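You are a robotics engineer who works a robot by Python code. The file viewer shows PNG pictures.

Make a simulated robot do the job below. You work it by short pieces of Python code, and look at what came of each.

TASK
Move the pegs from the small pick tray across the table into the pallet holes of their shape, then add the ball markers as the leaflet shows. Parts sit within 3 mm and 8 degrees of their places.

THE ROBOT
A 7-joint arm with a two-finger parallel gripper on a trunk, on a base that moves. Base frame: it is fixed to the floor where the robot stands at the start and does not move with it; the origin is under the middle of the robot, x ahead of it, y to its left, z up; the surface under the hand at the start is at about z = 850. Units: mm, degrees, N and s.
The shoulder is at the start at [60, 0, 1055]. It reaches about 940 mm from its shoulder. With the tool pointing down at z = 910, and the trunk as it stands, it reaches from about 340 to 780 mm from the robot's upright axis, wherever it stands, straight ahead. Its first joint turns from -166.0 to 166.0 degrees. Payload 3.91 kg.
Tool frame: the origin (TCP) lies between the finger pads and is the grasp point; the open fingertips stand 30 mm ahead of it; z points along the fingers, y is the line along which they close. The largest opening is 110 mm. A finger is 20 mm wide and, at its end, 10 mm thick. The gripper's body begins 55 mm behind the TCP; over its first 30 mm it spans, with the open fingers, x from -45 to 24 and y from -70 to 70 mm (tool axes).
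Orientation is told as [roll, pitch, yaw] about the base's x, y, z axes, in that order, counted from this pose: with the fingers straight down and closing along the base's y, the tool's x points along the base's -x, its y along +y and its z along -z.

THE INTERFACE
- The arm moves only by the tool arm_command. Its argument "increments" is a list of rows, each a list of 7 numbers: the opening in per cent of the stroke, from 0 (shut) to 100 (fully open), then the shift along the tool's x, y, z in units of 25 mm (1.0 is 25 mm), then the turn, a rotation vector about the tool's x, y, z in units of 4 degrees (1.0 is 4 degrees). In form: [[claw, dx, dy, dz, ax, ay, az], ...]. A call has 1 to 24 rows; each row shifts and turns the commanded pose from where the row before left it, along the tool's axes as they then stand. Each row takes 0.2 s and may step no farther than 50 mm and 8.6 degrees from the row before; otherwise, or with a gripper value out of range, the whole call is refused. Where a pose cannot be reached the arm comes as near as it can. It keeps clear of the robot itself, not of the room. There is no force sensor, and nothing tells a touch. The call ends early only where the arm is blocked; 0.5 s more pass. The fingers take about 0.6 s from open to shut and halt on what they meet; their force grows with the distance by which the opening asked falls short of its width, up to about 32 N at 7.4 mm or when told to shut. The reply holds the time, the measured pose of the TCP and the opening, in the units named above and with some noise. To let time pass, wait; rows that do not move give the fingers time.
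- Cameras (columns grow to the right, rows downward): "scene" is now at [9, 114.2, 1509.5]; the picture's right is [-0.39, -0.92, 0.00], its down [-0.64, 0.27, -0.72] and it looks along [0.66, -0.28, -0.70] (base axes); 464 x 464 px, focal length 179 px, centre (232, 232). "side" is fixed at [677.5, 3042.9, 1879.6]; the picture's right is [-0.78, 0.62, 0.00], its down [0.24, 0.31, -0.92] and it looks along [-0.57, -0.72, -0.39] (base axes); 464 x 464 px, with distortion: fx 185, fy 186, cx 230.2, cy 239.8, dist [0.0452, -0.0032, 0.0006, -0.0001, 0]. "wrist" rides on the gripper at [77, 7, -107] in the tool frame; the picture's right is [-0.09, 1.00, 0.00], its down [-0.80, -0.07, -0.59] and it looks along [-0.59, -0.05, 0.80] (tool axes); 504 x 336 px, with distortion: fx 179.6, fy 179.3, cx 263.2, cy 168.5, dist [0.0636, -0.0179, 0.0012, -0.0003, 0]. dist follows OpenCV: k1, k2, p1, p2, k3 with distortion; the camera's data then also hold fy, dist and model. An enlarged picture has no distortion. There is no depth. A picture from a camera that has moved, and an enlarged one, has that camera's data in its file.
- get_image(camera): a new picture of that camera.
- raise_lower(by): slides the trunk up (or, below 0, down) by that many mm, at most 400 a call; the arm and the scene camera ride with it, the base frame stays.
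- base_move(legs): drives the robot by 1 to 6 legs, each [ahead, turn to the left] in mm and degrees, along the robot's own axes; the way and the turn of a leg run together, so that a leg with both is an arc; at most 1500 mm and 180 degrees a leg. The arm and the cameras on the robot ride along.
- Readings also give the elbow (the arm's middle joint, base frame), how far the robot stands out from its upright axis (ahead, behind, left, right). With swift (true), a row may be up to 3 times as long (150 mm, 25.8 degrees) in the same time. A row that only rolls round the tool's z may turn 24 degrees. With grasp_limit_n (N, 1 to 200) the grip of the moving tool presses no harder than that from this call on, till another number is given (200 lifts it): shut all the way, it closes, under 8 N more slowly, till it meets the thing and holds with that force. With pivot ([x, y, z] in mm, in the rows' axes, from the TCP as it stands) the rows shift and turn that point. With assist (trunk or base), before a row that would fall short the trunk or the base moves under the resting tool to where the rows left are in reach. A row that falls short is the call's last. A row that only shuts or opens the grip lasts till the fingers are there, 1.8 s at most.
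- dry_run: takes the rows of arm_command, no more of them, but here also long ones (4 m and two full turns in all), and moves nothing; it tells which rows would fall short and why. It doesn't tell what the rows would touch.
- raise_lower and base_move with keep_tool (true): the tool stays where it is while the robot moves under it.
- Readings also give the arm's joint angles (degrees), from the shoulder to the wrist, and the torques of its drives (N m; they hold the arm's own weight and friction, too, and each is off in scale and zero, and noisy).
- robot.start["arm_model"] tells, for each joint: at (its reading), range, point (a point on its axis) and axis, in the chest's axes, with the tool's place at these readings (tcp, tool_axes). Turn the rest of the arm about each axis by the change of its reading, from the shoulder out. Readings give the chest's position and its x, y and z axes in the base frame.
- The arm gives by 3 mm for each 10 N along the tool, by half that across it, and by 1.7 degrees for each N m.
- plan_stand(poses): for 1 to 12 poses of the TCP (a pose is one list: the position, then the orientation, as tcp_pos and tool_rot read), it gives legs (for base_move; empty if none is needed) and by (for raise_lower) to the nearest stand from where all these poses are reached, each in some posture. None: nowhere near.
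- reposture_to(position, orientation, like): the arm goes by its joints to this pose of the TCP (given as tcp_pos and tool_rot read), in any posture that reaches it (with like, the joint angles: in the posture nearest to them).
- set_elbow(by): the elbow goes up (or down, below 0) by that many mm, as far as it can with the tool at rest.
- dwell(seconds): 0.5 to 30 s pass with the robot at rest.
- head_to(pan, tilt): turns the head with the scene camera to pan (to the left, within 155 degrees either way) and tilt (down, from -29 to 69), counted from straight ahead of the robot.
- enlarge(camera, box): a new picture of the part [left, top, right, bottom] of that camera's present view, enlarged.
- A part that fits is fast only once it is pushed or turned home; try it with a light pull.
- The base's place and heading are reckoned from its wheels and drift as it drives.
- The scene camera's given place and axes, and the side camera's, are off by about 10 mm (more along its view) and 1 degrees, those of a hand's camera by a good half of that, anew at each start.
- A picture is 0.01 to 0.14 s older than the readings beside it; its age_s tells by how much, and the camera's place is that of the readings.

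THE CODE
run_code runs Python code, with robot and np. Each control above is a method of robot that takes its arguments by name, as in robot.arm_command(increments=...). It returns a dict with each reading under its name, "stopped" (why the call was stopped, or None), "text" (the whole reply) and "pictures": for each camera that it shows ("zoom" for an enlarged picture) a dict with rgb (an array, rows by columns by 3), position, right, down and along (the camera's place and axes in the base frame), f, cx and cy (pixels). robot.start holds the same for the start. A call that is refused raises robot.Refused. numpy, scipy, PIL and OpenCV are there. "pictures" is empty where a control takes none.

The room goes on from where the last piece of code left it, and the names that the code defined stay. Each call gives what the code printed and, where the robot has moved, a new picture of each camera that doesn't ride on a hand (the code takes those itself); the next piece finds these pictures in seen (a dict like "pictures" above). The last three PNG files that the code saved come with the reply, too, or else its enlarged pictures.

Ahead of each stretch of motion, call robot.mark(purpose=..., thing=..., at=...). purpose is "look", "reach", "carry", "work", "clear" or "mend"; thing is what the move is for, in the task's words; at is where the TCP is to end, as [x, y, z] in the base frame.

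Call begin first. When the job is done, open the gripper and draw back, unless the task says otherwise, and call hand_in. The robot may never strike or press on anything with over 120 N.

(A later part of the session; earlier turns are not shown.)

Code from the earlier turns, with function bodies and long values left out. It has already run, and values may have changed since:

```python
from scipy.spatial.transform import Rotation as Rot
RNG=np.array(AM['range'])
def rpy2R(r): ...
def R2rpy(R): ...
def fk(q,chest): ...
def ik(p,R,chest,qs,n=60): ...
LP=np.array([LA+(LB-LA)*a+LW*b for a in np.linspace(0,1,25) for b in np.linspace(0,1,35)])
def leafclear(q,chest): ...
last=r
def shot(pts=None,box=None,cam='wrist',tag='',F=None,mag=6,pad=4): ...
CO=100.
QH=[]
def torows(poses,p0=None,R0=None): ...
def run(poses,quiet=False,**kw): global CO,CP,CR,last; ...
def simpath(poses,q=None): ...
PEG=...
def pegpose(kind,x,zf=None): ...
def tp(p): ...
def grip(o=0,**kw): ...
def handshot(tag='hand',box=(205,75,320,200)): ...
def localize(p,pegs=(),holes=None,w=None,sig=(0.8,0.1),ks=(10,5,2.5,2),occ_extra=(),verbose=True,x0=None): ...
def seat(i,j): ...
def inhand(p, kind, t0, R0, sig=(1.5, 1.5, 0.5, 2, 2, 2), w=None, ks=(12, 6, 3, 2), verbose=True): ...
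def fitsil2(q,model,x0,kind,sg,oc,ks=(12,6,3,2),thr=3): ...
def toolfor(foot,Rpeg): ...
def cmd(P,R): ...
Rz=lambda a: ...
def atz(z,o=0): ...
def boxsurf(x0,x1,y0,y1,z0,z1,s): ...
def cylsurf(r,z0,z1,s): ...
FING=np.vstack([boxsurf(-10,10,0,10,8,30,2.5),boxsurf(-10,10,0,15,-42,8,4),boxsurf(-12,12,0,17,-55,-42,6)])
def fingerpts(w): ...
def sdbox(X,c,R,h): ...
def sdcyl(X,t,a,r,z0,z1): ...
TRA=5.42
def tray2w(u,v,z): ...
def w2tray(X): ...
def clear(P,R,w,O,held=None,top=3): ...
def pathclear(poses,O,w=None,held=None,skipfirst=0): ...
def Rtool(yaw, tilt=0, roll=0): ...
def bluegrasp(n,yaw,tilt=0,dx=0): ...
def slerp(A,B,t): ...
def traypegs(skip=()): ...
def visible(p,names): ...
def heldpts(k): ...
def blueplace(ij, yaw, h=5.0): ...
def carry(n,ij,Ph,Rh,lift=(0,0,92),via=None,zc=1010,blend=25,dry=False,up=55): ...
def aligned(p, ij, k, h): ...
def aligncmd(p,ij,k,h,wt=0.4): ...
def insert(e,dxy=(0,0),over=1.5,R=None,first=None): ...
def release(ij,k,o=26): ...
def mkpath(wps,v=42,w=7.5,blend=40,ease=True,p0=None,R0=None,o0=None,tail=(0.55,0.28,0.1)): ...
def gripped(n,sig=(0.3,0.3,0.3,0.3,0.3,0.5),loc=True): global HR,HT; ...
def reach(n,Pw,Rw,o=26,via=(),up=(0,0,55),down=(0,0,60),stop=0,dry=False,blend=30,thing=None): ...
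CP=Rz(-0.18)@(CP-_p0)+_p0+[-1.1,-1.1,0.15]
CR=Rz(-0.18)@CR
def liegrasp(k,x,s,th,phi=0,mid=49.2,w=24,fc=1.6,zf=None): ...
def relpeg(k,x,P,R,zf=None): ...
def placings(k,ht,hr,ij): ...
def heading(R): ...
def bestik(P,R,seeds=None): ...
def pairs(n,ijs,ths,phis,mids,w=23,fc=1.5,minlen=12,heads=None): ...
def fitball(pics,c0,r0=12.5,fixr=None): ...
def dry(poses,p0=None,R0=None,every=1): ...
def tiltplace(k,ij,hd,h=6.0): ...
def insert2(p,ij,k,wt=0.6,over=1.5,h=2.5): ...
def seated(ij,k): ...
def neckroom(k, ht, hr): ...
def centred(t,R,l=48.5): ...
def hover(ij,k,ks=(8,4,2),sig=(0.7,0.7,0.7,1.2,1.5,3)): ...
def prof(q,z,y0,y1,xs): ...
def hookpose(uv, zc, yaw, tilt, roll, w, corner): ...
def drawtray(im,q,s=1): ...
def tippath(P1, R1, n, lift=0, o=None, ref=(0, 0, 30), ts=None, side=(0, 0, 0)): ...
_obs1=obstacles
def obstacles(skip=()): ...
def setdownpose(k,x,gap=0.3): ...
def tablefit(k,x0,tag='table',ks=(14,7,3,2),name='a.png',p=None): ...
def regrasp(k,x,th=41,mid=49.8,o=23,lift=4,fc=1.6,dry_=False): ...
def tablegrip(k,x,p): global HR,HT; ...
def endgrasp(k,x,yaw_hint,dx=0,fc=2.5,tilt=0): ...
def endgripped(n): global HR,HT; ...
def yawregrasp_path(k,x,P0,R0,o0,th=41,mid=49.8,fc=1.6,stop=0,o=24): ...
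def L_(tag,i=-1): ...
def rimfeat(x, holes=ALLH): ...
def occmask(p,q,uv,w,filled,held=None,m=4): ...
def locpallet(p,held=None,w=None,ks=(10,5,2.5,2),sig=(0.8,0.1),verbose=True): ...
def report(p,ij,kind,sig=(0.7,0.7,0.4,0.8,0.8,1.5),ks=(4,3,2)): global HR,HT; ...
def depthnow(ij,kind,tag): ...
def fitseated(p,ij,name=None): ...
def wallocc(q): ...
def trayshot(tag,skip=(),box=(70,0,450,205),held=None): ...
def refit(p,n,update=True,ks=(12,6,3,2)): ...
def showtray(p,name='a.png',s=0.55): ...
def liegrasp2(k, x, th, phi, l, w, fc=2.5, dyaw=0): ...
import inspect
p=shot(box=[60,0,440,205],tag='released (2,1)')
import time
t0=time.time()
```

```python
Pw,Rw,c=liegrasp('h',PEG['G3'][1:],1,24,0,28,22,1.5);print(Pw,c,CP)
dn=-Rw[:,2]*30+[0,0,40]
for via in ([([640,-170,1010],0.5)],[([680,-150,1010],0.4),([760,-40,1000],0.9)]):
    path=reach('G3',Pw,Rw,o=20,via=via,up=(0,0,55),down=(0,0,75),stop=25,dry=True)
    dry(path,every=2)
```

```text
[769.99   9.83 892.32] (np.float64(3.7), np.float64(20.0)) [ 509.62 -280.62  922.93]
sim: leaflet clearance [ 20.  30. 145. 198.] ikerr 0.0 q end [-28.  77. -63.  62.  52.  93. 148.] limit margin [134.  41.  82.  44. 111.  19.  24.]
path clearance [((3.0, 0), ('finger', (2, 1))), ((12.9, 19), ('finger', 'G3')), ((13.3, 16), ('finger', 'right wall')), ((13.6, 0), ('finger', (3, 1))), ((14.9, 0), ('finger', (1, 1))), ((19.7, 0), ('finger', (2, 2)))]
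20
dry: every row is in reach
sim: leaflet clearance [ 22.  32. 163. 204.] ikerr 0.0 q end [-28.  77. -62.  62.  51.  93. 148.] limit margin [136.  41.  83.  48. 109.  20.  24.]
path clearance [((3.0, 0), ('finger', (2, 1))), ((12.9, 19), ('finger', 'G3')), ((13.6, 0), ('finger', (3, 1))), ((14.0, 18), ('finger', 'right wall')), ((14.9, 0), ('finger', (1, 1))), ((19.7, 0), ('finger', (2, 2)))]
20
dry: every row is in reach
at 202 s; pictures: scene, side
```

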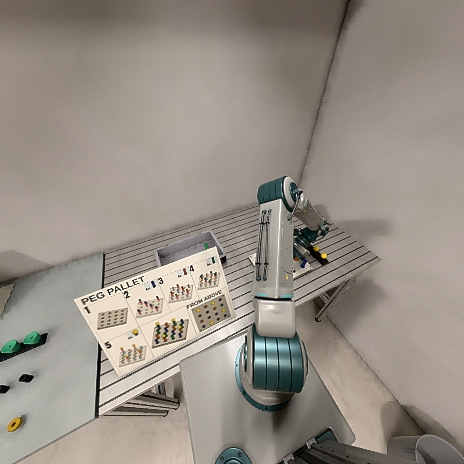

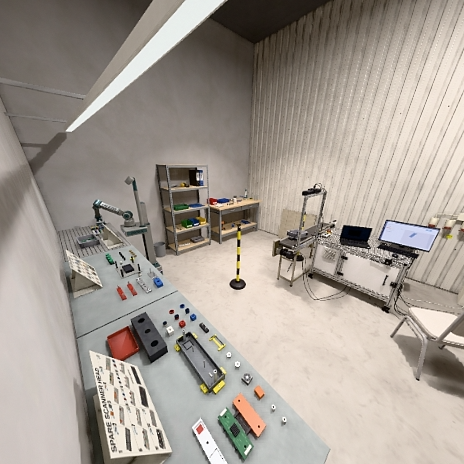

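```python
ch=np.array(last['chest position']);print(ch,last['elbow'] if 'elbow' in last else last.keys())
q=simpath(path);P,R,pts,ax=fk(q,ch);print(pts.round(0))
print(LP.min(0),LP.max(0),len(LP))
# history of leaflet clearances actually flown
m=[(leafclear(np.array(h['r']['joint angles']),np.array(h['r']['chest position'])).round(0),np.round(h['r']['joint angles'])) for h in QH if 'joint angles' in h['r']]
m=[a for a in m if a[0].min()<70]
for a in m[-30:]:print(a)
for q3 in (-60,-40,-20,0,20,40):
    qq=np.array([q3*0.5,55,q3,62,-q3*0.8,80,170+q3*0.3]);qq,e=ik(Pw,Rw,ch,qq);print(q3,qq.round(0),round(e,2),leafclear(qq,ch).round(0))
    qq=np.array([q3*0.5,55,q3,62,-q3*0.8,80,-170]);qq,e=ik(Pw,Rw,ch,qq);print('  ',qq.round(0),round(e,2),leafclear(qq,ch).round(0))
```

```text
[ 129.5    0.1 1125.8] [485.9, -171.2, 1293.6]
sim: leaflet clearance [ 22.  32. 163. 204.] ikerr 0.0 q end [-28.  77. -62.  62.  51.  93. 148.] limit margin [136.  41.  83.  48. 109.  20.  24.]
[[ 190.    0.  966.]
 [ 190.    0. 1126.]
 [ 288.   52. 1152.]
 [ 536.  144. 1194.]
 [ 651.  123. 1176.]
 [ 853.   18. 1105.]
 [ 825.   15. 1041.]]
[357.4   3.  852. ] [ 545.  423. 1110.] 875
(array([189.,  83., 103.,  63.]), array([-12.,  42.,   4., 100.,  -1.,  52.,  10.]))
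(array([189.,  83., 103.,  63.]), array([-12.,  42.,   4., 100.,  -1.,  52.,  10.]))
(array([193.,  82.,  99.,  60.]), array([ -1.,  41.,   1., 102.,  -2.,  50.,  -2.]))
(array([193.,  82.,  99.,  60.]), array([ -1.,  41.,   1., 102.,  -2.,  50.,  -2.]))
(array([182.,  36.,  91., 171.]), array([-51.,  53., -36.,  98.,  -6.,  41., 105.]))
(array([163.,  18.,  96., 186.]), array([-51.,  56., -34.,  98.,  -5.,  39., 106.]))
(array([164.,  18.,  96., 186.]), array([-51.,  56., -34.,  98.,  -5.,  38., 106.]))
(array([115.,  59., 181., 271.]), array([-38.,  61., -34.,  81.,   6.,  49., 112.]))
(array([115.,  59., 181., 271.]), array([-38.,  61., -34.,  81.,   6.,  49., 112.]))
(array([ 59.,  64., 258., 266.]), array([ -0.,  68., -32.,  75., -22.,  83., -47.]))
(array([ 59.,  63., 255., 265.]), array([ -1.,  68., -32.,  75., -22.,  82., -47.]))
(array([ 47.,  54., 263., 270.]), array([ -0.,  70., -31.,  74., -22.,  82., -47.]))
(array([ 48.,  54., 262., 269.]), array([ -0.,  70., -31.,  74., -22.,  82., -46.]))
(array([182.,  57.,  95.,  83.]), array([-26.,  45.,  -6., 100.,  14.,  42., -27.]))
(array([182.,  56.,  95.,  83.]), array([-26.,  46.,  -6., 100.,  14.,  42., -27.]))
(array([175.,  61., 105.,  80.]), array([-24.,  47., -19., 102.,  18.,  45., -22.]))
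(array([175.,  61., 105.,  80.]), array([-24.,  47., -19., 102.,  18.,  45., -22.]))
-60 [-25.  75. -53.  62.  45.  88. 152.] 0.0 [ 27.  36. 239. 346.]
   [  10.   67.   23.   62.  -22.   80. -172.] 1.02 [ 74.  76. 239. 346.]
-40 [-19.  70. -37.  62.  31.  82. 159.] 0.01 [ 52.  60. 239. 346.]
   [  10.   67.   24.   62.  -22.   80. -172.] 0.42 [ 74.  76. 239. 346.]
-20 [-11.  66. -20.  62.  15.  79. 167.] 0.0 [ 69.  74. 239. 346.]
   [  10.   67.   24.   62.  -22.   80. -172.] 0.19 [ 74.  76. 239. 346.]
0 [ -6.  65.  -9.  62.   6.  78. 172.] 0.05 [ 74.  78. 239. 346.]
   [  10.   67.   24.   62.  -23.   80. -172.] 0.08 [ 74.  76. 239. 346.]
20 [ -6.  65.  -9.  62.   6.  78. 172.] 0.06 [ 74.  78. 239. 346.]
   [  10.   67.   24.   62.  -23.   80. -172.] 0.05 [ 74.  76. 239. 346.]
40 [ -6.  65.  -9.  62.   6.  78. 172.] 0.14 [ 74.  78. 239. 346.]
   [  15.   69.   35.   62.  -33.   83. -167.] 0.01 [ 74.  76. 239. 346.]
at 202 s; pictures: none, as the robot has not moved
```

```python
import io,contextlib
def simq(poses,q=None):
    q=np.array(last['joint angles'] if q is None else q);ch=np.array(last['chest position']);m=np.full(4,1e9);em=0;qs=[]
    for P,R,o in poses:
        q,e=ik(P,R,ch,q);m=np.minimum(m,leafclear(q,ch));em=max(em,e);qs.append(q)
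    qs=np.array(qs);return q,m,em,np.minimum(qs-RNG[:,0],RNG[:,1]-qs).min()
res=[]
Rv0=Rtool(-87);Rv1=Rtool(-174)
for nm,mids in dict(direct=[slerp(CR,Rw,0.33),slerp(CR,Rw,0.66)],up_first=[Rv0,Rv1],yaw_first=[Rtool(-130,0,0),Rtool(-174,0,0)],late=[slerp(CR,Rv0,0.7),Rtool(-110,0)],over=[Rtool(-120,-10,0),Rtool(-174,-10)],r1=[Rtool(-120,0,20),Rtool(-160,0,20)],r2=[Rtool(-120,0,-20),Rtool(-160,0,-20)]).items():
    for v1,v2 in (([600,-200,1010],[700,-100,1010]),([560,-200,1010],[680,-70,1010]),([660,-240,1010],[760,-120,1010])):
        path=mkpath([(CP+[0,0,55],None,CO),(v1,mids[0],20),(v2,mids[1],20),(Pw+[0,0,75],Rw,20),(Pw,Rw,20)],blend=30)
        q,m,em,mg=simq(path);print(nm,v1,len(path),q.round(0),m.round(0),round(em,1),round(mg))
```

```text
direct [600, -200, 1010] 20 [-27.  79. -62.  62.  53.  91. 148.] [  7.  17. 147. 192.] 0.0 20
direct [560, -200, 1010] 20 [-27.  79. -61.  62.  53.  91. 149.] [  7.  18. 115. 163.] 0.0 20
direct [660, -240, 1010] 20 [-27.  79. -62.  62.  53.  91. 148.] [  7.  17. 197. 255.] 0.0 20
up_first [600, -200, 1010] 27 [-27.  79. -62.  62.  53.  92. 148.] [  6.  17. 127. 116.] 0.0 21
up_first [560, -200, 1010] 27 [-27.  79. -62.  62.  53.  92. 148.] [ 6. 17. 94. 97.] 0.0 21
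up_first [660, -240, 1010] 27 [-28.  80. -62.  62.  54.  92. 148.] [  6.  16. 189. 180.] 0.0 20
yaw_first [600, -200, 1010] 24 [-28.  80. -62.  62.  53.  92. 148.] [  6.  16. 127. 162.] 0.0 21
yaw_first [560, -200, 1010] 24 [-28.  80. -62.  62.  54.  92. 148.] [  5.  16.  94. 140.] 0.0 21
yaw_first [660, -240, 1010] 24 [-28.  80. -62.  62.  54.  92. 148.] [  5.  15. 189. 220.] 0.0 20
late [600, -200, 1010] 23 [-28.  80. -62.  62.  54.  92. 148.] [  5.  15. 131. 130.] 0.0 19
late [560, -200, 1010] 24 [-28.  80. -62.  62.  54.  92. 148.] [  5.  16.  96. 100.] 0.0 19
late [660, -240, 1010] 23 [-28.  80. -63.  62.  54.  92. 148.] [  5.  15. 188. 196.] 0.0 19
over [600, -200, 1010] 24 [-27.  78. -59.  62.  51.  90. 149.] [ 12.  22. 117. 159.] 0.0 21
over [560, -200, 1010] 24 [-27.  78. -59.  62.  51.  90. 149.] [ 12.  23.  83. 138.] 0.0 21
over [660, -240, 1010] 24 [-27.  79. -60.  62.  52.  91. 149.] [ 11.  21. 176. 222.] 0.0 21
r1 [600, -200, 1010] 23 [-28.  80. -63.  62.  55.  92. 148.] [  3.  13. 152. 182.] 0.0 19
r1 [560, -200, 1010] 23 [-28.  80. -64.  62.  55.  92. 148.] [  2.  13. 118. 161.] 0.0 19
r1 [660, -240, 1010] 23 [-28.  80. -63.  62.  54.  92. 148.] [  4.  14. 197. 236.] 0.0 19
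r2 [600, -200, 1010] 25 [-28.  80. -63.  62.  54.  92. 148.] [  4.  14.  83. 113.] 0.0 20
r2 [560, -200, 1010] 25 [-28.  80. -63.  62.  54.  92. 148.] [ 4. 14. 54. 90.] 0.0 14
r2 [660, -240, 1010] 25 [-28.  80. -63.  62.  55.  92. 148.] [  3.  13. 142. 179.] 0.0 20
at 202 s; pictures: none, as the robot has not moved
```

```python
def jpath(q0,q1,n=20,o=20):
    ch=np.array(last['chest position']);out=[];m=np.full(4,1e9)
    for t in np.linspace(0,1,n+1)[1:]:
        q=q0+(q1-q0)*t;P,R,_,_=fk(q,ch);out.append((P,R,o));m=np.minimum(m,leafclear(q,ch))
    return out,m
lift=mkpath([(CP+[0,0,65],None,20)]);q0,_,_,_=simq(lift);print(q0.round(0))
for q3 in (-20,-30,-40):
    qq=np.array([q3*0.5,65,q3,62,-q3*0.8,80,170+q3*0.3]);qg,e=ik(Pw,Rw,ch,qq)
    Pa=Pw+[0,0,85];q1,e=ik(Pa,Rw,ch,qg)
    jp,m=jpath(q0,q1);print(q3,qg.round(0),leafclear(qg,ch).round(0),q1.round(0),m.round(0))
    print(np.array([a[0] for a in jp[::2]]).round(0).tolist())
    O=obstacles();print(min((clear(a[0],a[1],22,O,top=1)[0] for a in jp)))
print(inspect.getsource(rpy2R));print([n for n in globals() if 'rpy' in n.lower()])
for ij,hd in (((3,2),-147),):
    ht,hr=relpeg('h',PEG['G3'][1:],Pw,Rw)
    Pp,Rp,_=min(placings('h',ht,hr,ij),key=lambda o:abs((heading(o[1])-hd+180)%360-180))
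    for q3 in (-20,-30,-40):
        qq=np.array([q3*0.5,65,q3,62,-q3*0.8,80,170+q3*0.3]);qg,e=ik(Pw,Rw,ch,qq)
        path=mkpath([(Pw+[0,0,90],None,0),([690,-150,1010],slerp(Rw,Rp,0.35),0),(Pp+[0,0,85],Rp,0),(Pp,Rp,0)],p0=Pw,R0=Rw,blend=25)
        print(len(path),[np.round(a,0) for a in simq(path,qg)])
```

```text
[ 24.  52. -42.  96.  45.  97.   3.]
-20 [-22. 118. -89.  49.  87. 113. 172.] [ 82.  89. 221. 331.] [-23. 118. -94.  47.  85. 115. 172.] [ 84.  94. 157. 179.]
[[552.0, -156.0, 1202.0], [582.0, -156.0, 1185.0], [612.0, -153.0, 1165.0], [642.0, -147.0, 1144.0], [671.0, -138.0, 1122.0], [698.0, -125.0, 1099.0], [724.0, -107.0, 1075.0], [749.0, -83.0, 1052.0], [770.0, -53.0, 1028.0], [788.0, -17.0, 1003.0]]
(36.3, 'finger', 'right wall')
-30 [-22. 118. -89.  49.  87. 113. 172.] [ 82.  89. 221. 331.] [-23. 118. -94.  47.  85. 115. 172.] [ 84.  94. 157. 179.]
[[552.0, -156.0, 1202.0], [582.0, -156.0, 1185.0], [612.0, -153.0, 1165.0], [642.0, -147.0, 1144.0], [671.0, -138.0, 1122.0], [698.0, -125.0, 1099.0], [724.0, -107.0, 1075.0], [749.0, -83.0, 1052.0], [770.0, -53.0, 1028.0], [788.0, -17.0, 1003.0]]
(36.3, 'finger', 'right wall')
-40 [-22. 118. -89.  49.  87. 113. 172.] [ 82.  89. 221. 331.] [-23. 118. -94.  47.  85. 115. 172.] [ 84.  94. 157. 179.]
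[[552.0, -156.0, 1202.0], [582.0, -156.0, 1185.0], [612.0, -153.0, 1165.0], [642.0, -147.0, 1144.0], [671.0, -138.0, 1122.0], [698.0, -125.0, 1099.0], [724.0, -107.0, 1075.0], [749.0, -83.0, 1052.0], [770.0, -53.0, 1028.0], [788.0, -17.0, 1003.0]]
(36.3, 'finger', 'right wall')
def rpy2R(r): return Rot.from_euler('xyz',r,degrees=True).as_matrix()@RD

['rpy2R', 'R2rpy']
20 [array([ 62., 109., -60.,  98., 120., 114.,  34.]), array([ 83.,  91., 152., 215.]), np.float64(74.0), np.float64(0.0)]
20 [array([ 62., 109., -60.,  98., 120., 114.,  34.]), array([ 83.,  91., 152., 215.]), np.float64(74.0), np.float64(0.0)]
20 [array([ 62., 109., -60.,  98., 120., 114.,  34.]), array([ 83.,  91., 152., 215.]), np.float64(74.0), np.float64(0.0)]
at 202 s; pictures: none, as the robot has not moved
```

```python
q0=np.array(robot.start['arm_model']['at'])
E_=np.array([fk(np.array(h['r']['joint angles']),np.array(h['r']['chest position']))[0]-h['r']['tcp_pos'] for h in QH[-40:]]);print(E_.mean(0),E_.std(0))
def _t():
    lift=mkpath([(CP+[0,0,65],None,20)]);qa,_,_,_=simq(lift);print(qa.round(0))
    for q3 in (-20,-30,-40):
        qq=np.array([q3*0.5,65,q3,62,-q3*0.8,80,170+q3*0.3]);qg,e=ik(Pw,Rw,ch,qq)
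        Pa=Pw+[0,0,85];qb,e=ik(Pa,Rw,ch,qg)
        jp,m=jpath(qa,qb);print(q3,qg.round(0),leafclear(qg,ch).round(0),qb.round(0),m.round(0))
        print(np.array([a[0] for a in jp[::2]]).round(0).tolist())
        O=obstacles();print(min((clear(a[0],a[1],22,O,top=1)[0] for a in jp)))
    for ij,hd in (((3,2),-147),):
        ht,hr=relpeg('h',PEG['G3'][1:],Pw,Rw)
        Pp,Rp,_=min(placings('h',ht,hr,ij),key=lambda o:abs((heading(o[1])-hd+180)%360-180))
        for q3 in (-20,-30,-40):
            qq=np.array([q3*0.5,65,q3,62,-q3*0.8,80,170+q3*0.3]);qg,e=ik(Pw,Rw,ch,qq)
            path=mkpath([(Pw+[0,0,90],None,0),([690,-150,1010],slerp(Rw,Rp,0.35),0),(Pp+[0,0,85],Rp,0),(Pp,Rp,0)],p0=Pw,R0=Rw,blend=25)
            print(len(path),[np.round(a,0) for a in simq(path,qg)])
_t()
```

```text
[-0.05  0.9   0.16] [0.96 0.8  0.85]
[ 24.  52. -42.  96.  45.  97.   3.]
-20 [-12.  66. -20.  62.  16.  79. 166.] [ 69.  74. 239. 346.] [-12.  59. -22.  62.  15.  86. 166.] [110. 114. 188. 240.]
[[524.0, -273.0, 986.0], [552.0, -256.0, 982.0], [581.0, -236.0, 978.0], [610.0, -213.0, 976.0], [638.0, -188.0, 973.0], [665.0, -159.0, 972.0], [692.0, -128.0, 971.0], [717.0, -92.0, 972.0], [740.0, -54.0, 973.0], [761.0, -12.0, 976.0]]
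(16.1, 'finger', 'right wall')
-30 [-16.  68. -29.  62.  24.  81. 162.] [ 61.  67. 239. 346.] [-16.  61. -31.  62.  22.  87. 162.] [103. 110. 189. 243.]
[[524.0, -274.0, 986.0], [553.0, -258.0, 983.0], [583.0, -239.0, 980.0], [612.0, -217.0, 978.0], [641.0, -192.0, 976.0], [669.0, -163.0, 975.0], [695.0, -130.0, 974.0], [720.0, -95.0, 974.0], [742.0, -55.0, 975.0], [761.0, -13.0, 976.0]]
(17.4, 'finger', 'right wall')
-40 [-19.  70. -38.  62.  32.  83. 158.] [ 51.  58. 239. 346.] [-20.  63. -40.  62.  29.  89. 158.] [ 93. 101. 191. 246.]
[[524.0, -274.0, 986.0], [554.0, -260.0, 984.0], [584.0, -242.0, 981.0], [614.0, -220.0, 979.0], [643.0, -195.0, 978.0], [671.0, -166.0, 977.0], [697.0, -134.0, 976.0], [722.0, -97.0, 976.0], [743.0, -57.0, 976.0], [762.0, -13.0, 977.0]]
(18.4, 'finger', 'right wall')
20 [array([ 81.,  55.,   5., 113.,  62.,  68.,  14.]), array([ 80.,  84., 152., 215.]), np.float64(0.0), np.float64(6.0)]
20 [array([ 70.,  55.,  -8., 113.,  69.,  76.,  10.]), array([ 72.,  78., 152., 215.]), np.float64(0.0), np.float64(10.0)]
20 [array([ 61.,  57., -19., 113.,  74.,  84.,   7.]), array([ 62.,  69., 152., 215.]), np.float64(0.0), np.float64(14.0)]
at 202 s; pictures: none, as the robot has not moved
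```

```python
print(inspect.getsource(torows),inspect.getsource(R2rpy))
Pw,Rw,c=liegrasp('h',PEG['G3'][1:],1,24,0,28,25,1.5)
Pa=Pw+[0,0,100]
qq=np.array([-15,65,-30,62,24,80,161.]);qg,e=ik(Pw,Rw,ch,qq);qb,e=ik(Pa,Rw,ch,qg);print(qb,e,R2rpy(Rw))
lift_=mkpath([(CP+[0,0,70],None,None)]);qa,_,_,_=simq(lift_);jp,m=jpath(qa,qb,o=23);O=obstacles();print(m,min((clear(a[0],a[1],25,O,top=1)[0] for a in jp)),len(lift_))
pathclear(lift_,O)
```

```text
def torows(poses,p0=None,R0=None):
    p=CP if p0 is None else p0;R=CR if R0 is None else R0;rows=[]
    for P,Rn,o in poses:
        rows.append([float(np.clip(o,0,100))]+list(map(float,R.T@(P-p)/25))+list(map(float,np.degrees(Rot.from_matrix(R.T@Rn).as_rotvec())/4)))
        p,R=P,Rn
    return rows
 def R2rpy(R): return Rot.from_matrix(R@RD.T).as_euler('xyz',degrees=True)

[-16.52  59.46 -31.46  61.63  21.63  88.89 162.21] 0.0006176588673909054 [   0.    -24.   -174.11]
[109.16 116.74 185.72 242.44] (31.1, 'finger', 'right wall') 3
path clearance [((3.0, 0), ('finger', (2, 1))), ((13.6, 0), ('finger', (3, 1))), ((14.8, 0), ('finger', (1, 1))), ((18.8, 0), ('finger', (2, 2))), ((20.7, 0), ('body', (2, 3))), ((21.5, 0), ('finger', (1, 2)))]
at 202 s; pictures: none, as the robot has not moved
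```

```python
def repost(P,R,like):
    global CP,CR,last
    r=robot.reposture_to(position=list(map(float,P)),orientation=list(map(float,R2rpy(R))),like=list(map(float,like)));last=r
    CP,CR=np.array(P,float),R.copy()
    QH.append(dict(cp=CP.copy(),cr=CR.copy(),r={a:b for a,b in r.items() if a not in('pictures','text')}))
    print('t',r['time_s'],'tcp',r['tcp_pos'],'err',np.array(r['tcp_pos'])-CP,np.degrees(Rot.from_matrix(rpy2R(r['tool_rot'])@CR.T).as_rotvec()),'q',np.round(r['joint angles']),'chest',r['chest position'],r['stopped'])
robot.mark(purpose='clear',thing='green peg',at=list(map(float,CP+[0,0,70])))
run(lift_)
robot.mark(purpose='reach',thing='green peg',at=list(map(float,Pw)))
repost(Pa,Rw,qb)
p=trayshot('above G3',box=(60,0,460,260))
refit(p,'G3');refit(p,'G2')
showtray(p)
```

```text
t 202.7 tcp [510.0, -279.2, 992.2] err [ 0.38  1.42 -0.73] [ 0.05  0.01 -0.16] w 25.0 q [ 23.  52. -42.  97.  45.  97.   3.] chest 1124.2 stop None
t 206.3 tcp [770.3, 11.0, 991.0] err [ 0.31  1.17 -1.32] [-0.18 -0.02 -0.01] q [-17.  59. -31.  62.  21.  89. 162.] chest [129.1, -0.5, 1125.2] None
localize [ 0.09 -0.5   1.14  0.01 -0.07  0.1 ] n 161 inl 0.88 med 0.34 | tool-cmd [ 0.5  -0.33  0.58] [-0.16 -0.1  -0.08]
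refit G3 [ 0.1  -0.03  0.07] 0.96 0.26
refit G2 [-0.18  0.04 -0.  ] 0.81 0.39
at 206 s; pictures: scene, side, a.png
```

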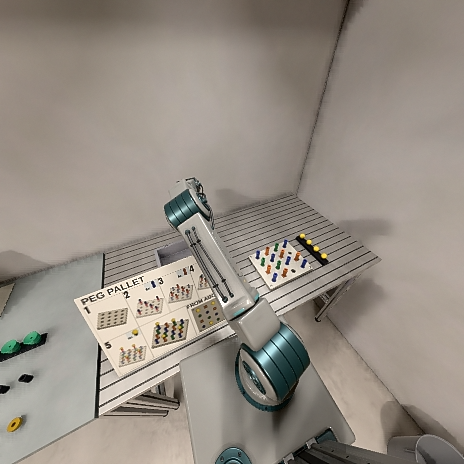

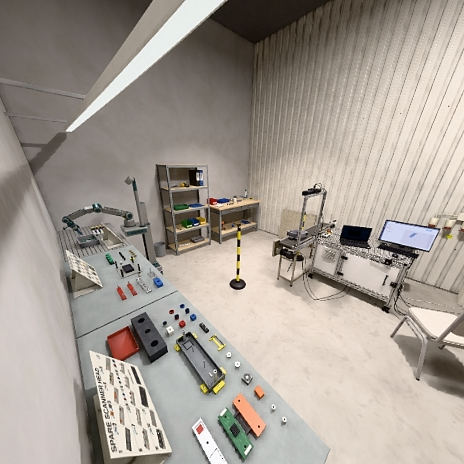

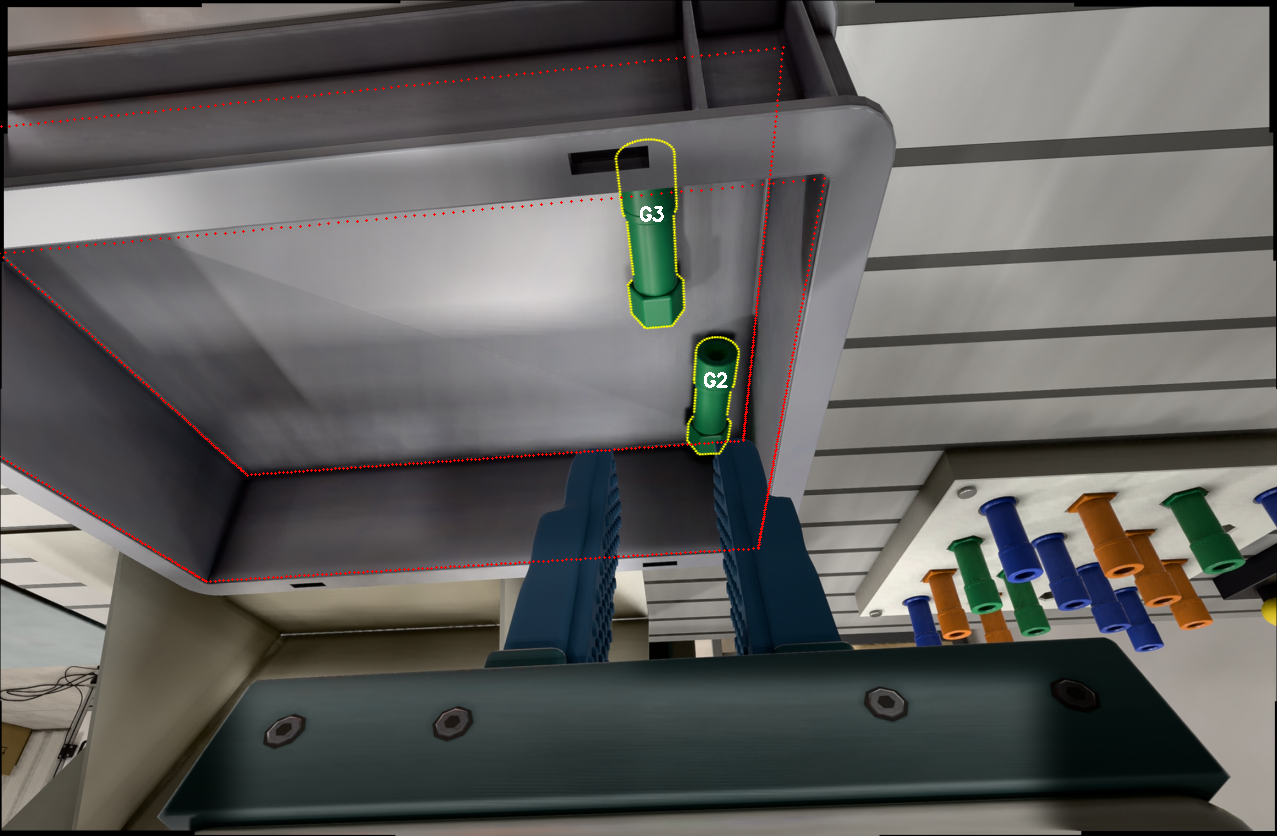

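```python
Pw,Rw,c=liegrasp('h',PEG['G3'][1:],1,24,0,27.8,25,1.7)
path=mkpath([(Pw,Rw,23)],v=36);simpath(path);pathclear(path,obstacles());print(len(path))
run(path)
p=trayshot('at G3',skip=['G3'],box=(90,0,430,205))
refit(p,'G3',update=False)
Pt,Rt=tp(p);ht,hr=relpeg('h',PEG['G3'][1:],Pt,Rt);print(ht,hr[:,2],neckroom('h',ht,hr),clear(Pt,Rt,25,obstacles(['G3']),top=4))
showtray(p,s=0.6)
```

```text
sim: leaflet clearance [ 61.  67. 206. 322.] ikerr 0.0 q end [-16.  68. -29.  62.  24.  81. 162.] limit margin [148.  50. 116.  60. 140.  27.  10.]
path clearance [((1.7, 5), ('finger', 'floor')), ((3.5, 5), ('finger', 'G3')), ((8.8, 5), ('body', 'far wall')), ((8.8, 5), ('body', 'right wall')), ((10.7, 5), ('finger', 'table')), ((10.9, 5), ('finger', 'right wall'))]
6
t 207.9 tcp [769.9, 9.0, 891.6] err [ 0.2  -0.81 -0.92] [-0.09 -0.01 -0.12] w 25.0 q [-16.  68. -29.  62.  24.  80. 162.] chest 1125.1 stop None
localize [ 0.07 -0.26 -0.09 -0.   -0.    0.01] n 10 inl 0.7 med 0.23 | tool-cmd [ 0.62 -0.55 -0.66] [-0.01  0.03 -0.1 ]
refit G3 [0. 0. 0.] 0.0 nan
[-25.04  -0.55  36.99] [ 0.91 -0.   -0.41] (np.float64(3.1), np.float64(0.2)) [(1.0, 'finger', 'floor'), (8.1, 'body', 'far wall'), (8.1, 'body', 'right wall'), (10.1, 'finger', 'table')]
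at 208 s; pictures: scene, side, a.png
```

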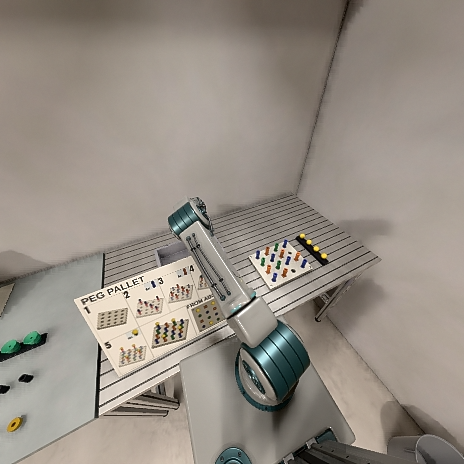

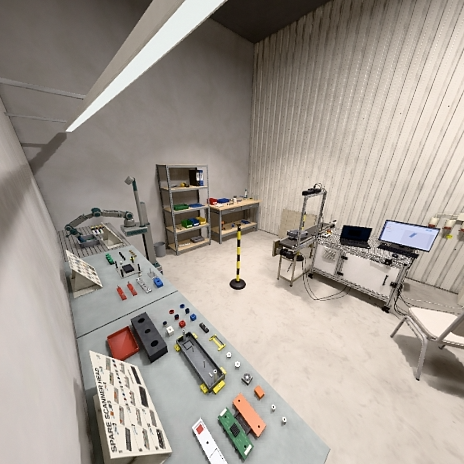

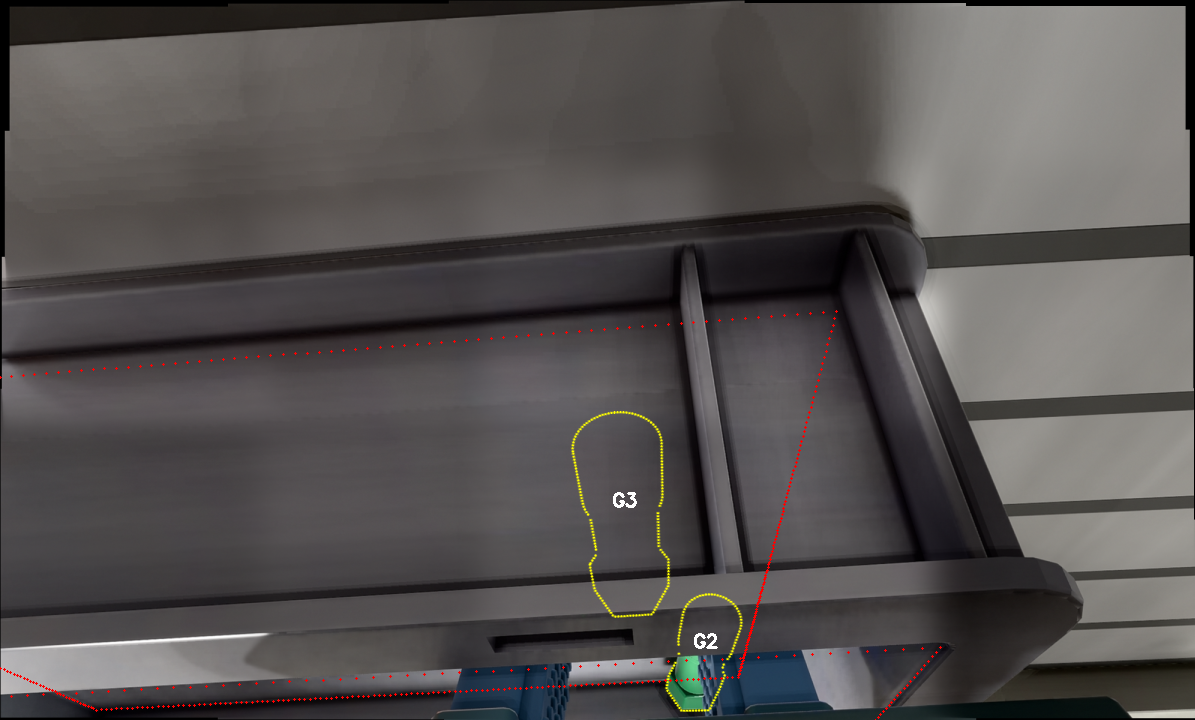

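```python
grip(0)
HT,HR=centred(ht,hr);print(HT,HR[:,2])
Ph,Rh=tiltplace('h',(3,2),-147)
path=carry('G3',(3,2),Ph,Rh,lift=(0,0,92),via=[([690,-150,1015],0.35)],up=75,dry=True)
dry(path,every=2)
```

```text
t 208.5 tcp [770.0, 9.2, 891.7] err [ 0.3  -0.61 -0.82] [ 0.   -0.   -0.26] w 14.6 q [-16.  68. -29.  62.  24.  80. 162.] chest 1125.1 stop None
[-25.04   0.06  36.99] [ 0.91 -0.   -0.41]
heading -146 seated clearance [(4.5, 'finger', 'pallet'), (10.2, 'finger', (3, 3))]
sim: leaflet clearance [ 73.  78. 151. 215.] ikerr 0.0 q end [ 69.  53.  -9. 114.  69.  78.  11.] limit margin [ 95.  52. 115.  22.  93.  29.  10.]
path clearance [((8.9, 17), ('peg', 'pallet')), ((14.2, 17), ('finger', (3, 3))), ((21.5, 2), ('finger', 'right wall')), ((23.2, 17), ('finger', (2, 2))), ((25.2, 17), ('finger', (3, 1))), ((25.4, 17), ('finger', 'pallet'))]
19
dry: every row is in reach
at 209 s; pictures: scene, side
```

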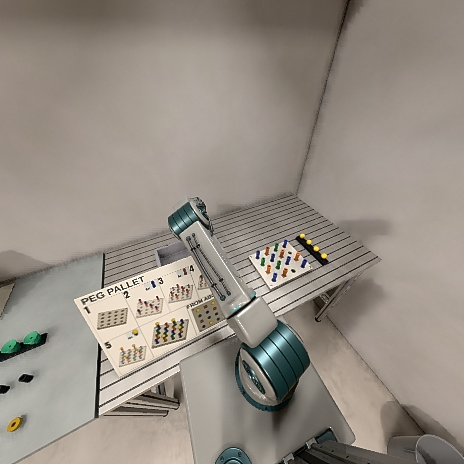

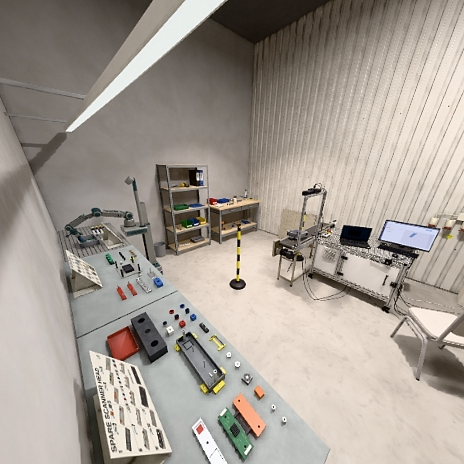

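```python
Ph,Rh=tiltplace('h',(3,2),-147,h=9)
carry('G3',(3,2),Ph,Rh,lift=(0,0,92),via=[([690,-150,1015],0.35)],up=72)
p,e,Rp,yw=hover((3,2),'h',ks=(14,7,3,2),sig=(0.9,0.7,0.9,1.5,2,3))
```

```text
heading -146 seated clearance [(4.5, 'finger', 'pallet'), (10.2, 'finger', (3, 3))]
sim: leaflet clearance [ 73.  78. 151. 215.] ikerr 0.0 q end [ 69.  52.  -9. 114.  69.  78.  12.] limit margin [ 95.  52. 115.  22.  93.  29.  10.]
path clearance [((11.9, 17), ('peg', 'pallet')), ((14.2, 17), ('finger', (3, 3))), ((21.5, 2), ('finger', 'right wall')), ((23.3, 17), ('finger', (2, 2))), ((25.2, 17), ('finger', (3, 1))), ((26.8, 16), ('peg', (2, 2)))]
19
t 212.6 tcp [446.8, -329.3, 916.3] err [ 0.34  0.12 -1.57] [-0.08  0.15  0.08] w 14.6 q [ 69.  52. -10. 114.  69.  78.  12.] chest 1125.1 stop None
locpallet [ 0.13 -0.06 -0.12  0.06 -0.01  0.06] n 332 inl 0.86 med 0.27 | tool-cmd [ 0.37 -0.01 -0.22] [ 0.    0.13 -0.04]
inhand d [-1.13  0.02 -0.03 -0.22  0.03  1.11] 0.6 0.18 foot [-24.6   -0.1   38.05] axis [ 91.32   0.06 -40.76]
foot - hole [1.16 0.75 8.7 ] lean deg [ 0.24 -0.2 ] yaw 1.07
at 213 s; pictures: scene, side, b.png
```

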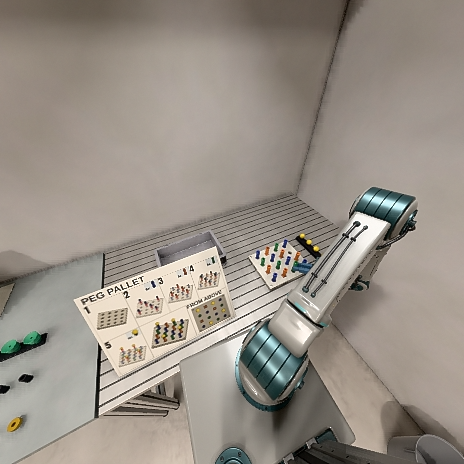

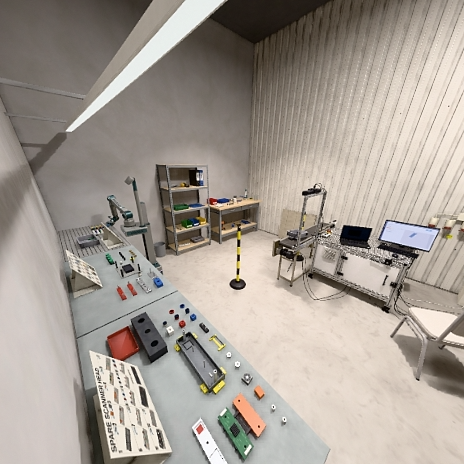

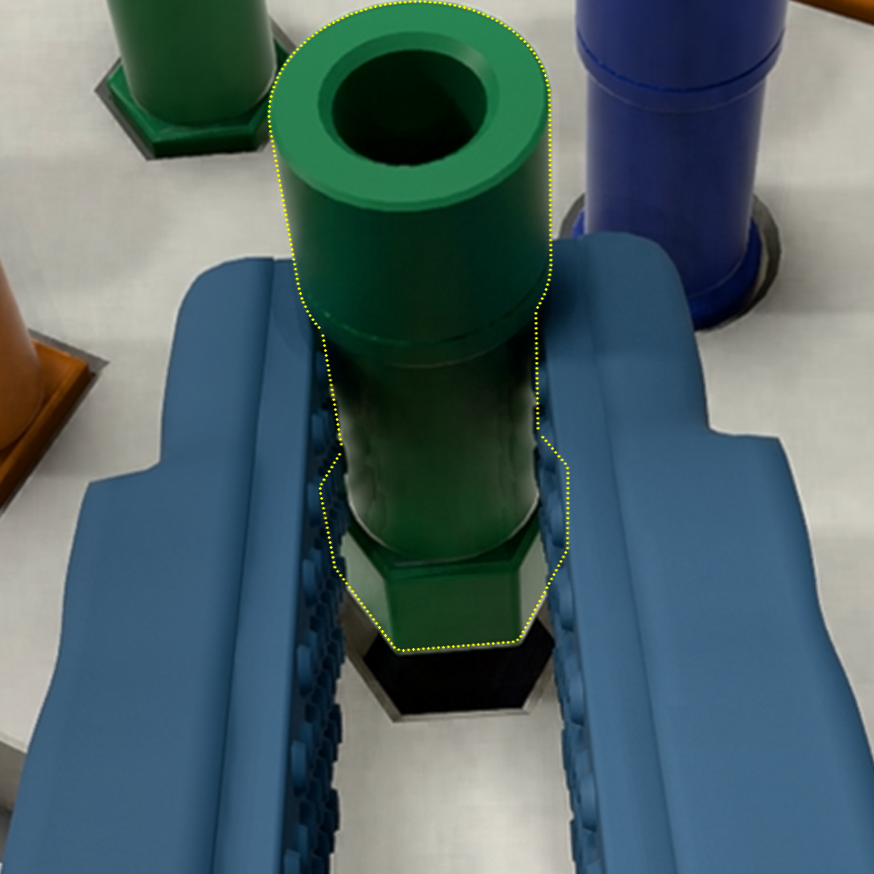

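```python
insert2(p,(3,2),'h',over=1.0,h=3.0)
p,e=seated((3,2),'h')
print(fitseated(p,(3,2)))
```

```text
t 213.9 tcp [445.6, -329.5, 898.0] err [0.56 0.15 0.65] [-0.04 -0.19 -0.05] w 14.6 q [ 70.  55.  -9. 114.  71.  77.   9.] chest 1125.2 stop None
locpallet [ 0.43 -0.72  0.41 -0.07 -0.03 -0.01] n 353 inl 0.91 med 0.26 | tool-cmd [0.4  0.23 1.24] [-0.01 -0.15 -0.02]
in foot - hole (if not slipped) [  0.36   0.24 -10.23] [0.63, -17.77, 0.16, -2.99, 0.03, 0.67, 0.02]
(array([ 0.03, -0.68,  0.77, -0.16]), 0.55, 0.13)
at 214 s; pictures: scene, side, b.png
```

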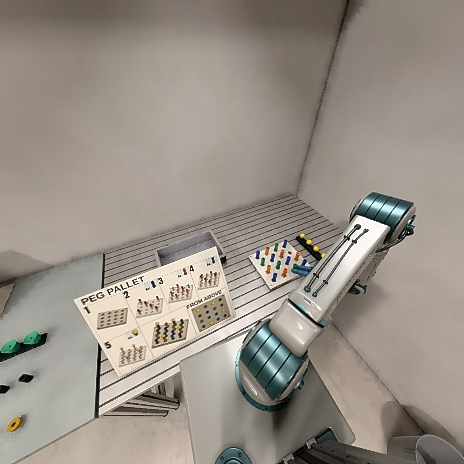

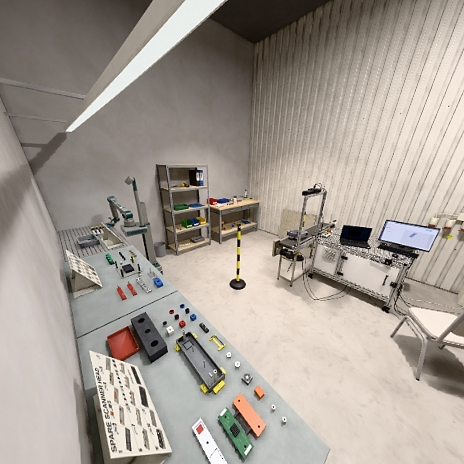

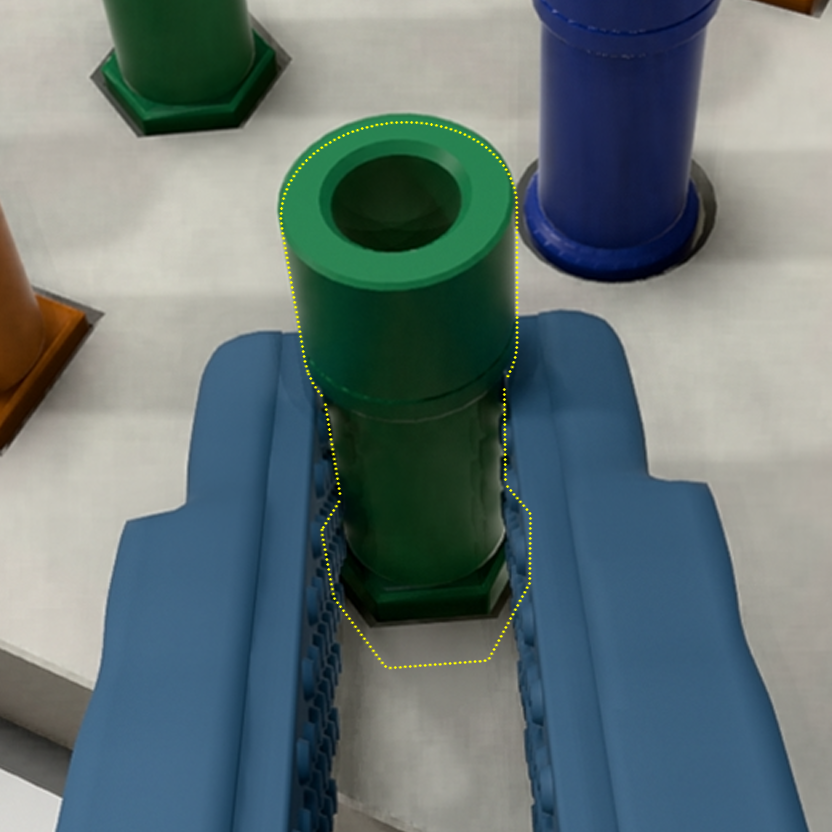

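```python
release((3,2),'h',23)
import linecache
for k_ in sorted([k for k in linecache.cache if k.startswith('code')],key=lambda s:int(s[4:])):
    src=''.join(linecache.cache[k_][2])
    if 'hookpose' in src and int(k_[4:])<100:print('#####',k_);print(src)
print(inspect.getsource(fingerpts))
```

```text
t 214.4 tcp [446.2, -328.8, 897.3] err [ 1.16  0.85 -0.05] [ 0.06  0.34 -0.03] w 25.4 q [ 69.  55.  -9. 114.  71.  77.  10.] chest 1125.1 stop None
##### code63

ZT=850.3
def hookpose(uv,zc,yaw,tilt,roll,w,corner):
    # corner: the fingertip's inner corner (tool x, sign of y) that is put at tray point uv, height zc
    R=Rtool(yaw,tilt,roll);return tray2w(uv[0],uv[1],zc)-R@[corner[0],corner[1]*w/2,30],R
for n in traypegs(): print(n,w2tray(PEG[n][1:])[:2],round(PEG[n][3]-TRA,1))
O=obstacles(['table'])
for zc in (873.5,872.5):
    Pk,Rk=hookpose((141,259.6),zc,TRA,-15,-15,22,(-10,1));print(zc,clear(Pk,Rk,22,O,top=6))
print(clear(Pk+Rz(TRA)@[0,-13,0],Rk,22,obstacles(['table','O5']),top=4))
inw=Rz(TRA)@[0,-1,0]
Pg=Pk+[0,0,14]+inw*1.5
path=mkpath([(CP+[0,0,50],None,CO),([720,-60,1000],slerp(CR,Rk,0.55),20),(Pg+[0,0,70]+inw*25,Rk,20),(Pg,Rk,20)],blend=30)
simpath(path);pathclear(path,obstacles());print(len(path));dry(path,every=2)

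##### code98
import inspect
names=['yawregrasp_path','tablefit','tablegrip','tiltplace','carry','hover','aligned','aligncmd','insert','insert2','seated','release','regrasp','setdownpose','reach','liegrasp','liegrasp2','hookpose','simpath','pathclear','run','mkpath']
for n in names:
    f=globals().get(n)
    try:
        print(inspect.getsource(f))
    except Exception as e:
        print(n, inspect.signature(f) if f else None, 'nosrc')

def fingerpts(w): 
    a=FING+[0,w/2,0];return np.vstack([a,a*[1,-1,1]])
at 214 s; pictures: scene, side
```

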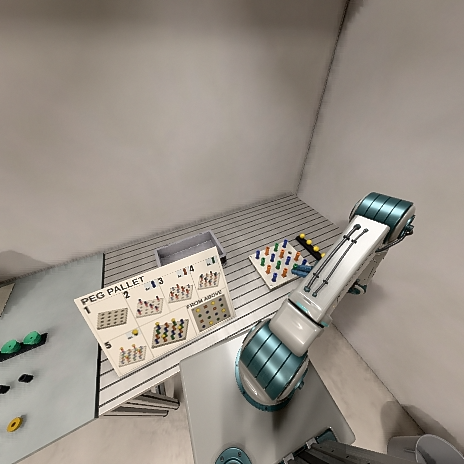

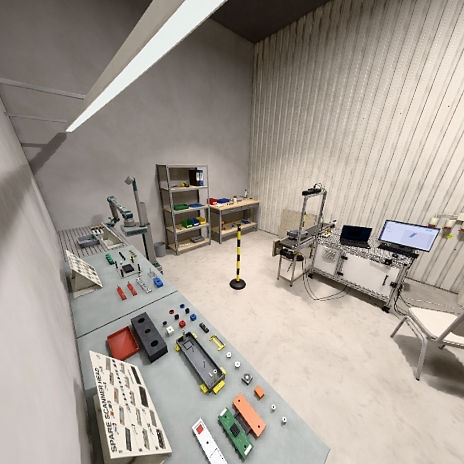

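```python
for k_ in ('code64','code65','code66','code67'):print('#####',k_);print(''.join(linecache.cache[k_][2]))
print(np.unique(FING[:,2]).round(1));print([(z,FING[FING[:,2]==z,1].max().round(1),FING[FING[:,2]==z,0].max().round(1)) for z in np.unique(FING[:,2])[::3]])
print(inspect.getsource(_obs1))
def _t():
    O=obstacles(['table'])
    for tilt in (0,15,22):
      for roll in (8,12,15,20,25):
        for sg in (1,):
            best=None
            for zc in (866,868,870,872,874):
                for v in np.arange(8,15,0.5):
                    for u in (36,38,40,42,44):
                        # hand yaw -178: tool +y points to the right wall
                        P,R=hookpose((u+ (10 if tilt else 0),v),zc,TRA-180,tilt,-roll,22,(10 if tilt else 0,1))
                        c=clear(P,R,22,{k:O[k] for k in('G2','right wall','floor')},top=1)[0][0]
                        if best is None or (zc==best[1] and c>best[0]) : best=(c,zc,u,v)
                        elif zc!=best[1]: print(tilt,roll,best,end=' | ');best=(c,zc,u,v)
            print(tilt,roll,best)
R=Rtool(TRA-180,15,-15);print(R.round(2))
```

```text
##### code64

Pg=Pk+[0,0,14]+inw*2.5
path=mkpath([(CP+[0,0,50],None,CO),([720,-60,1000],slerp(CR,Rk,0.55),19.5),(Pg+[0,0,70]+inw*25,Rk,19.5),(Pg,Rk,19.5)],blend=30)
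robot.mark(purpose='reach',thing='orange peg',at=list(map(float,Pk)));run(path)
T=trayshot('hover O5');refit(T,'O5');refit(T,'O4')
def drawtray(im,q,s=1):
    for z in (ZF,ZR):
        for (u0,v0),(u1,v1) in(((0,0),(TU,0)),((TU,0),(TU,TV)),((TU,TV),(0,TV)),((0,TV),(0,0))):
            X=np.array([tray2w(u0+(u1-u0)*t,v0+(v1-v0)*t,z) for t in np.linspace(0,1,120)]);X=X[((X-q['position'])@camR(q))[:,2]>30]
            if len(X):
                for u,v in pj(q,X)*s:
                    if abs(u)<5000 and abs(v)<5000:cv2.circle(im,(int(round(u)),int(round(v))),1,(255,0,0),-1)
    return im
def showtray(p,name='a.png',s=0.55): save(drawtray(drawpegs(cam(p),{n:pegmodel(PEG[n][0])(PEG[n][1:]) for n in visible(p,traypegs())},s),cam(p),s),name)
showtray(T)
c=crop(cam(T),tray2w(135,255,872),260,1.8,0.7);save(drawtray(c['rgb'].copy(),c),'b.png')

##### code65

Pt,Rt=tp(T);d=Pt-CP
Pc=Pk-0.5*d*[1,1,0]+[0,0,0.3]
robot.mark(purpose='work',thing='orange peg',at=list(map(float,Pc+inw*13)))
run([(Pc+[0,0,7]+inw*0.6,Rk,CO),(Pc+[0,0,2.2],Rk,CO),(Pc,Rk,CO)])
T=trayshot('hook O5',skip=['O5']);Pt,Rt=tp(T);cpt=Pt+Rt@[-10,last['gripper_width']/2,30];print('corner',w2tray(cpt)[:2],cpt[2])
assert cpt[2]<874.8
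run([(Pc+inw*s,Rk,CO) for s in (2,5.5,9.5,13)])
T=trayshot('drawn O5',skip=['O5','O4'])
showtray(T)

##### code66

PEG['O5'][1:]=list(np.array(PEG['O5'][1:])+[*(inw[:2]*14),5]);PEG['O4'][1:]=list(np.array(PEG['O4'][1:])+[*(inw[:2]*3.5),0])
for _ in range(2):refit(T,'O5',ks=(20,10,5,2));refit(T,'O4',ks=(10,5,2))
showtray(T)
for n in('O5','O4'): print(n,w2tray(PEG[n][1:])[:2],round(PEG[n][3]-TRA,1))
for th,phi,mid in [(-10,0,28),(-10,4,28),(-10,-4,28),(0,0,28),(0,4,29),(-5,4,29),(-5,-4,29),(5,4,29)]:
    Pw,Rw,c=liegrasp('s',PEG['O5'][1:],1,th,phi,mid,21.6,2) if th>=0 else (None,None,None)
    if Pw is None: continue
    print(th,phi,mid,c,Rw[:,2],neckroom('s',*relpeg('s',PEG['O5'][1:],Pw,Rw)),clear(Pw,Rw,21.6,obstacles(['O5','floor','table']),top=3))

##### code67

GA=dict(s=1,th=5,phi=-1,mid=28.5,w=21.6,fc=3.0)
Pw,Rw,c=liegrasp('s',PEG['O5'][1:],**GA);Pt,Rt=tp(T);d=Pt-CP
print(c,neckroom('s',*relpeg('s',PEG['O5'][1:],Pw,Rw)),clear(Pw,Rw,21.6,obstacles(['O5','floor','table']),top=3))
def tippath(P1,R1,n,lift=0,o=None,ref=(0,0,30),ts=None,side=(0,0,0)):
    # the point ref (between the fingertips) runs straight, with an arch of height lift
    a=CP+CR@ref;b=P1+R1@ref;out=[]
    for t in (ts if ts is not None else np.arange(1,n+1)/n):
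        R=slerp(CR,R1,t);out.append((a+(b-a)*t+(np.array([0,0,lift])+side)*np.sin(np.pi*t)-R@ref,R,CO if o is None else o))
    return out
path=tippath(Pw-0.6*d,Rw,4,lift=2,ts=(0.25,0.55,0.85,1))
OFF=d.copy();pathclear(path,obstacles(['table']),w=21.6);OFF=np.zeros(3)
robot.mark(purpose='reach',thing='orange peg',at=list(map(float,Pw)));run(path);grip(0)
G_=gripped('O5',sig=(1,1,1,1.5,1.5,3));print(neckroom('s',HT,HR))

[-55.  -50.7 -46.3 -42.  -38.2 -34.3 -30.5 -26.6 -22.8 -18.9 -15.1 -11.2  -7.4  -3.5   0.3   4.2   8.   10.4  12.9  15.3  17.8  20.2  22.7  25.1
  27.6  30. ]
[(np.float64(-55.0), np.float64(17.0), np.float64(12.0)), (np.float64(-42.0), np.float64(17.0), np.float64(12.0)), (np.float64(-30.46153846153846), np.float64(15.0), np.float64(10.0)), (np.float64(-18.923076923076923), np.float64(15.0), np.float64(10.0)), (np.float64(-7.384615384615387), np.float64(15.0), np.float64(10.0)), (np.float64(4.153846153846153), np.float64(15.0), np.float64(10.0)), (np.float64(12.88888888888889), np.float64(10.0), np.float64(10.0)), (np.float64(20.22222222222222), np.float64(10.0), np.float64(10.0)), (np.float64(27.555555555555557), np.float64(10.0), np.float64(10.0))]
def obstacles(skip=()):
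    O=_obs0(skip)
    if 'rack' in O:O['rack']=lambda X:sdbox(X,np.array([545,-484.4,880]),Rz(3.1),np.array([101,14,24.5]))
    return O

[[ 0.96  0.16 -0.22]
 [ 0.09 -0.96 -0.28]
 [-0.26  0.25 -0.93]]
at 214 s; pictures: none, as the robot has not moved
```

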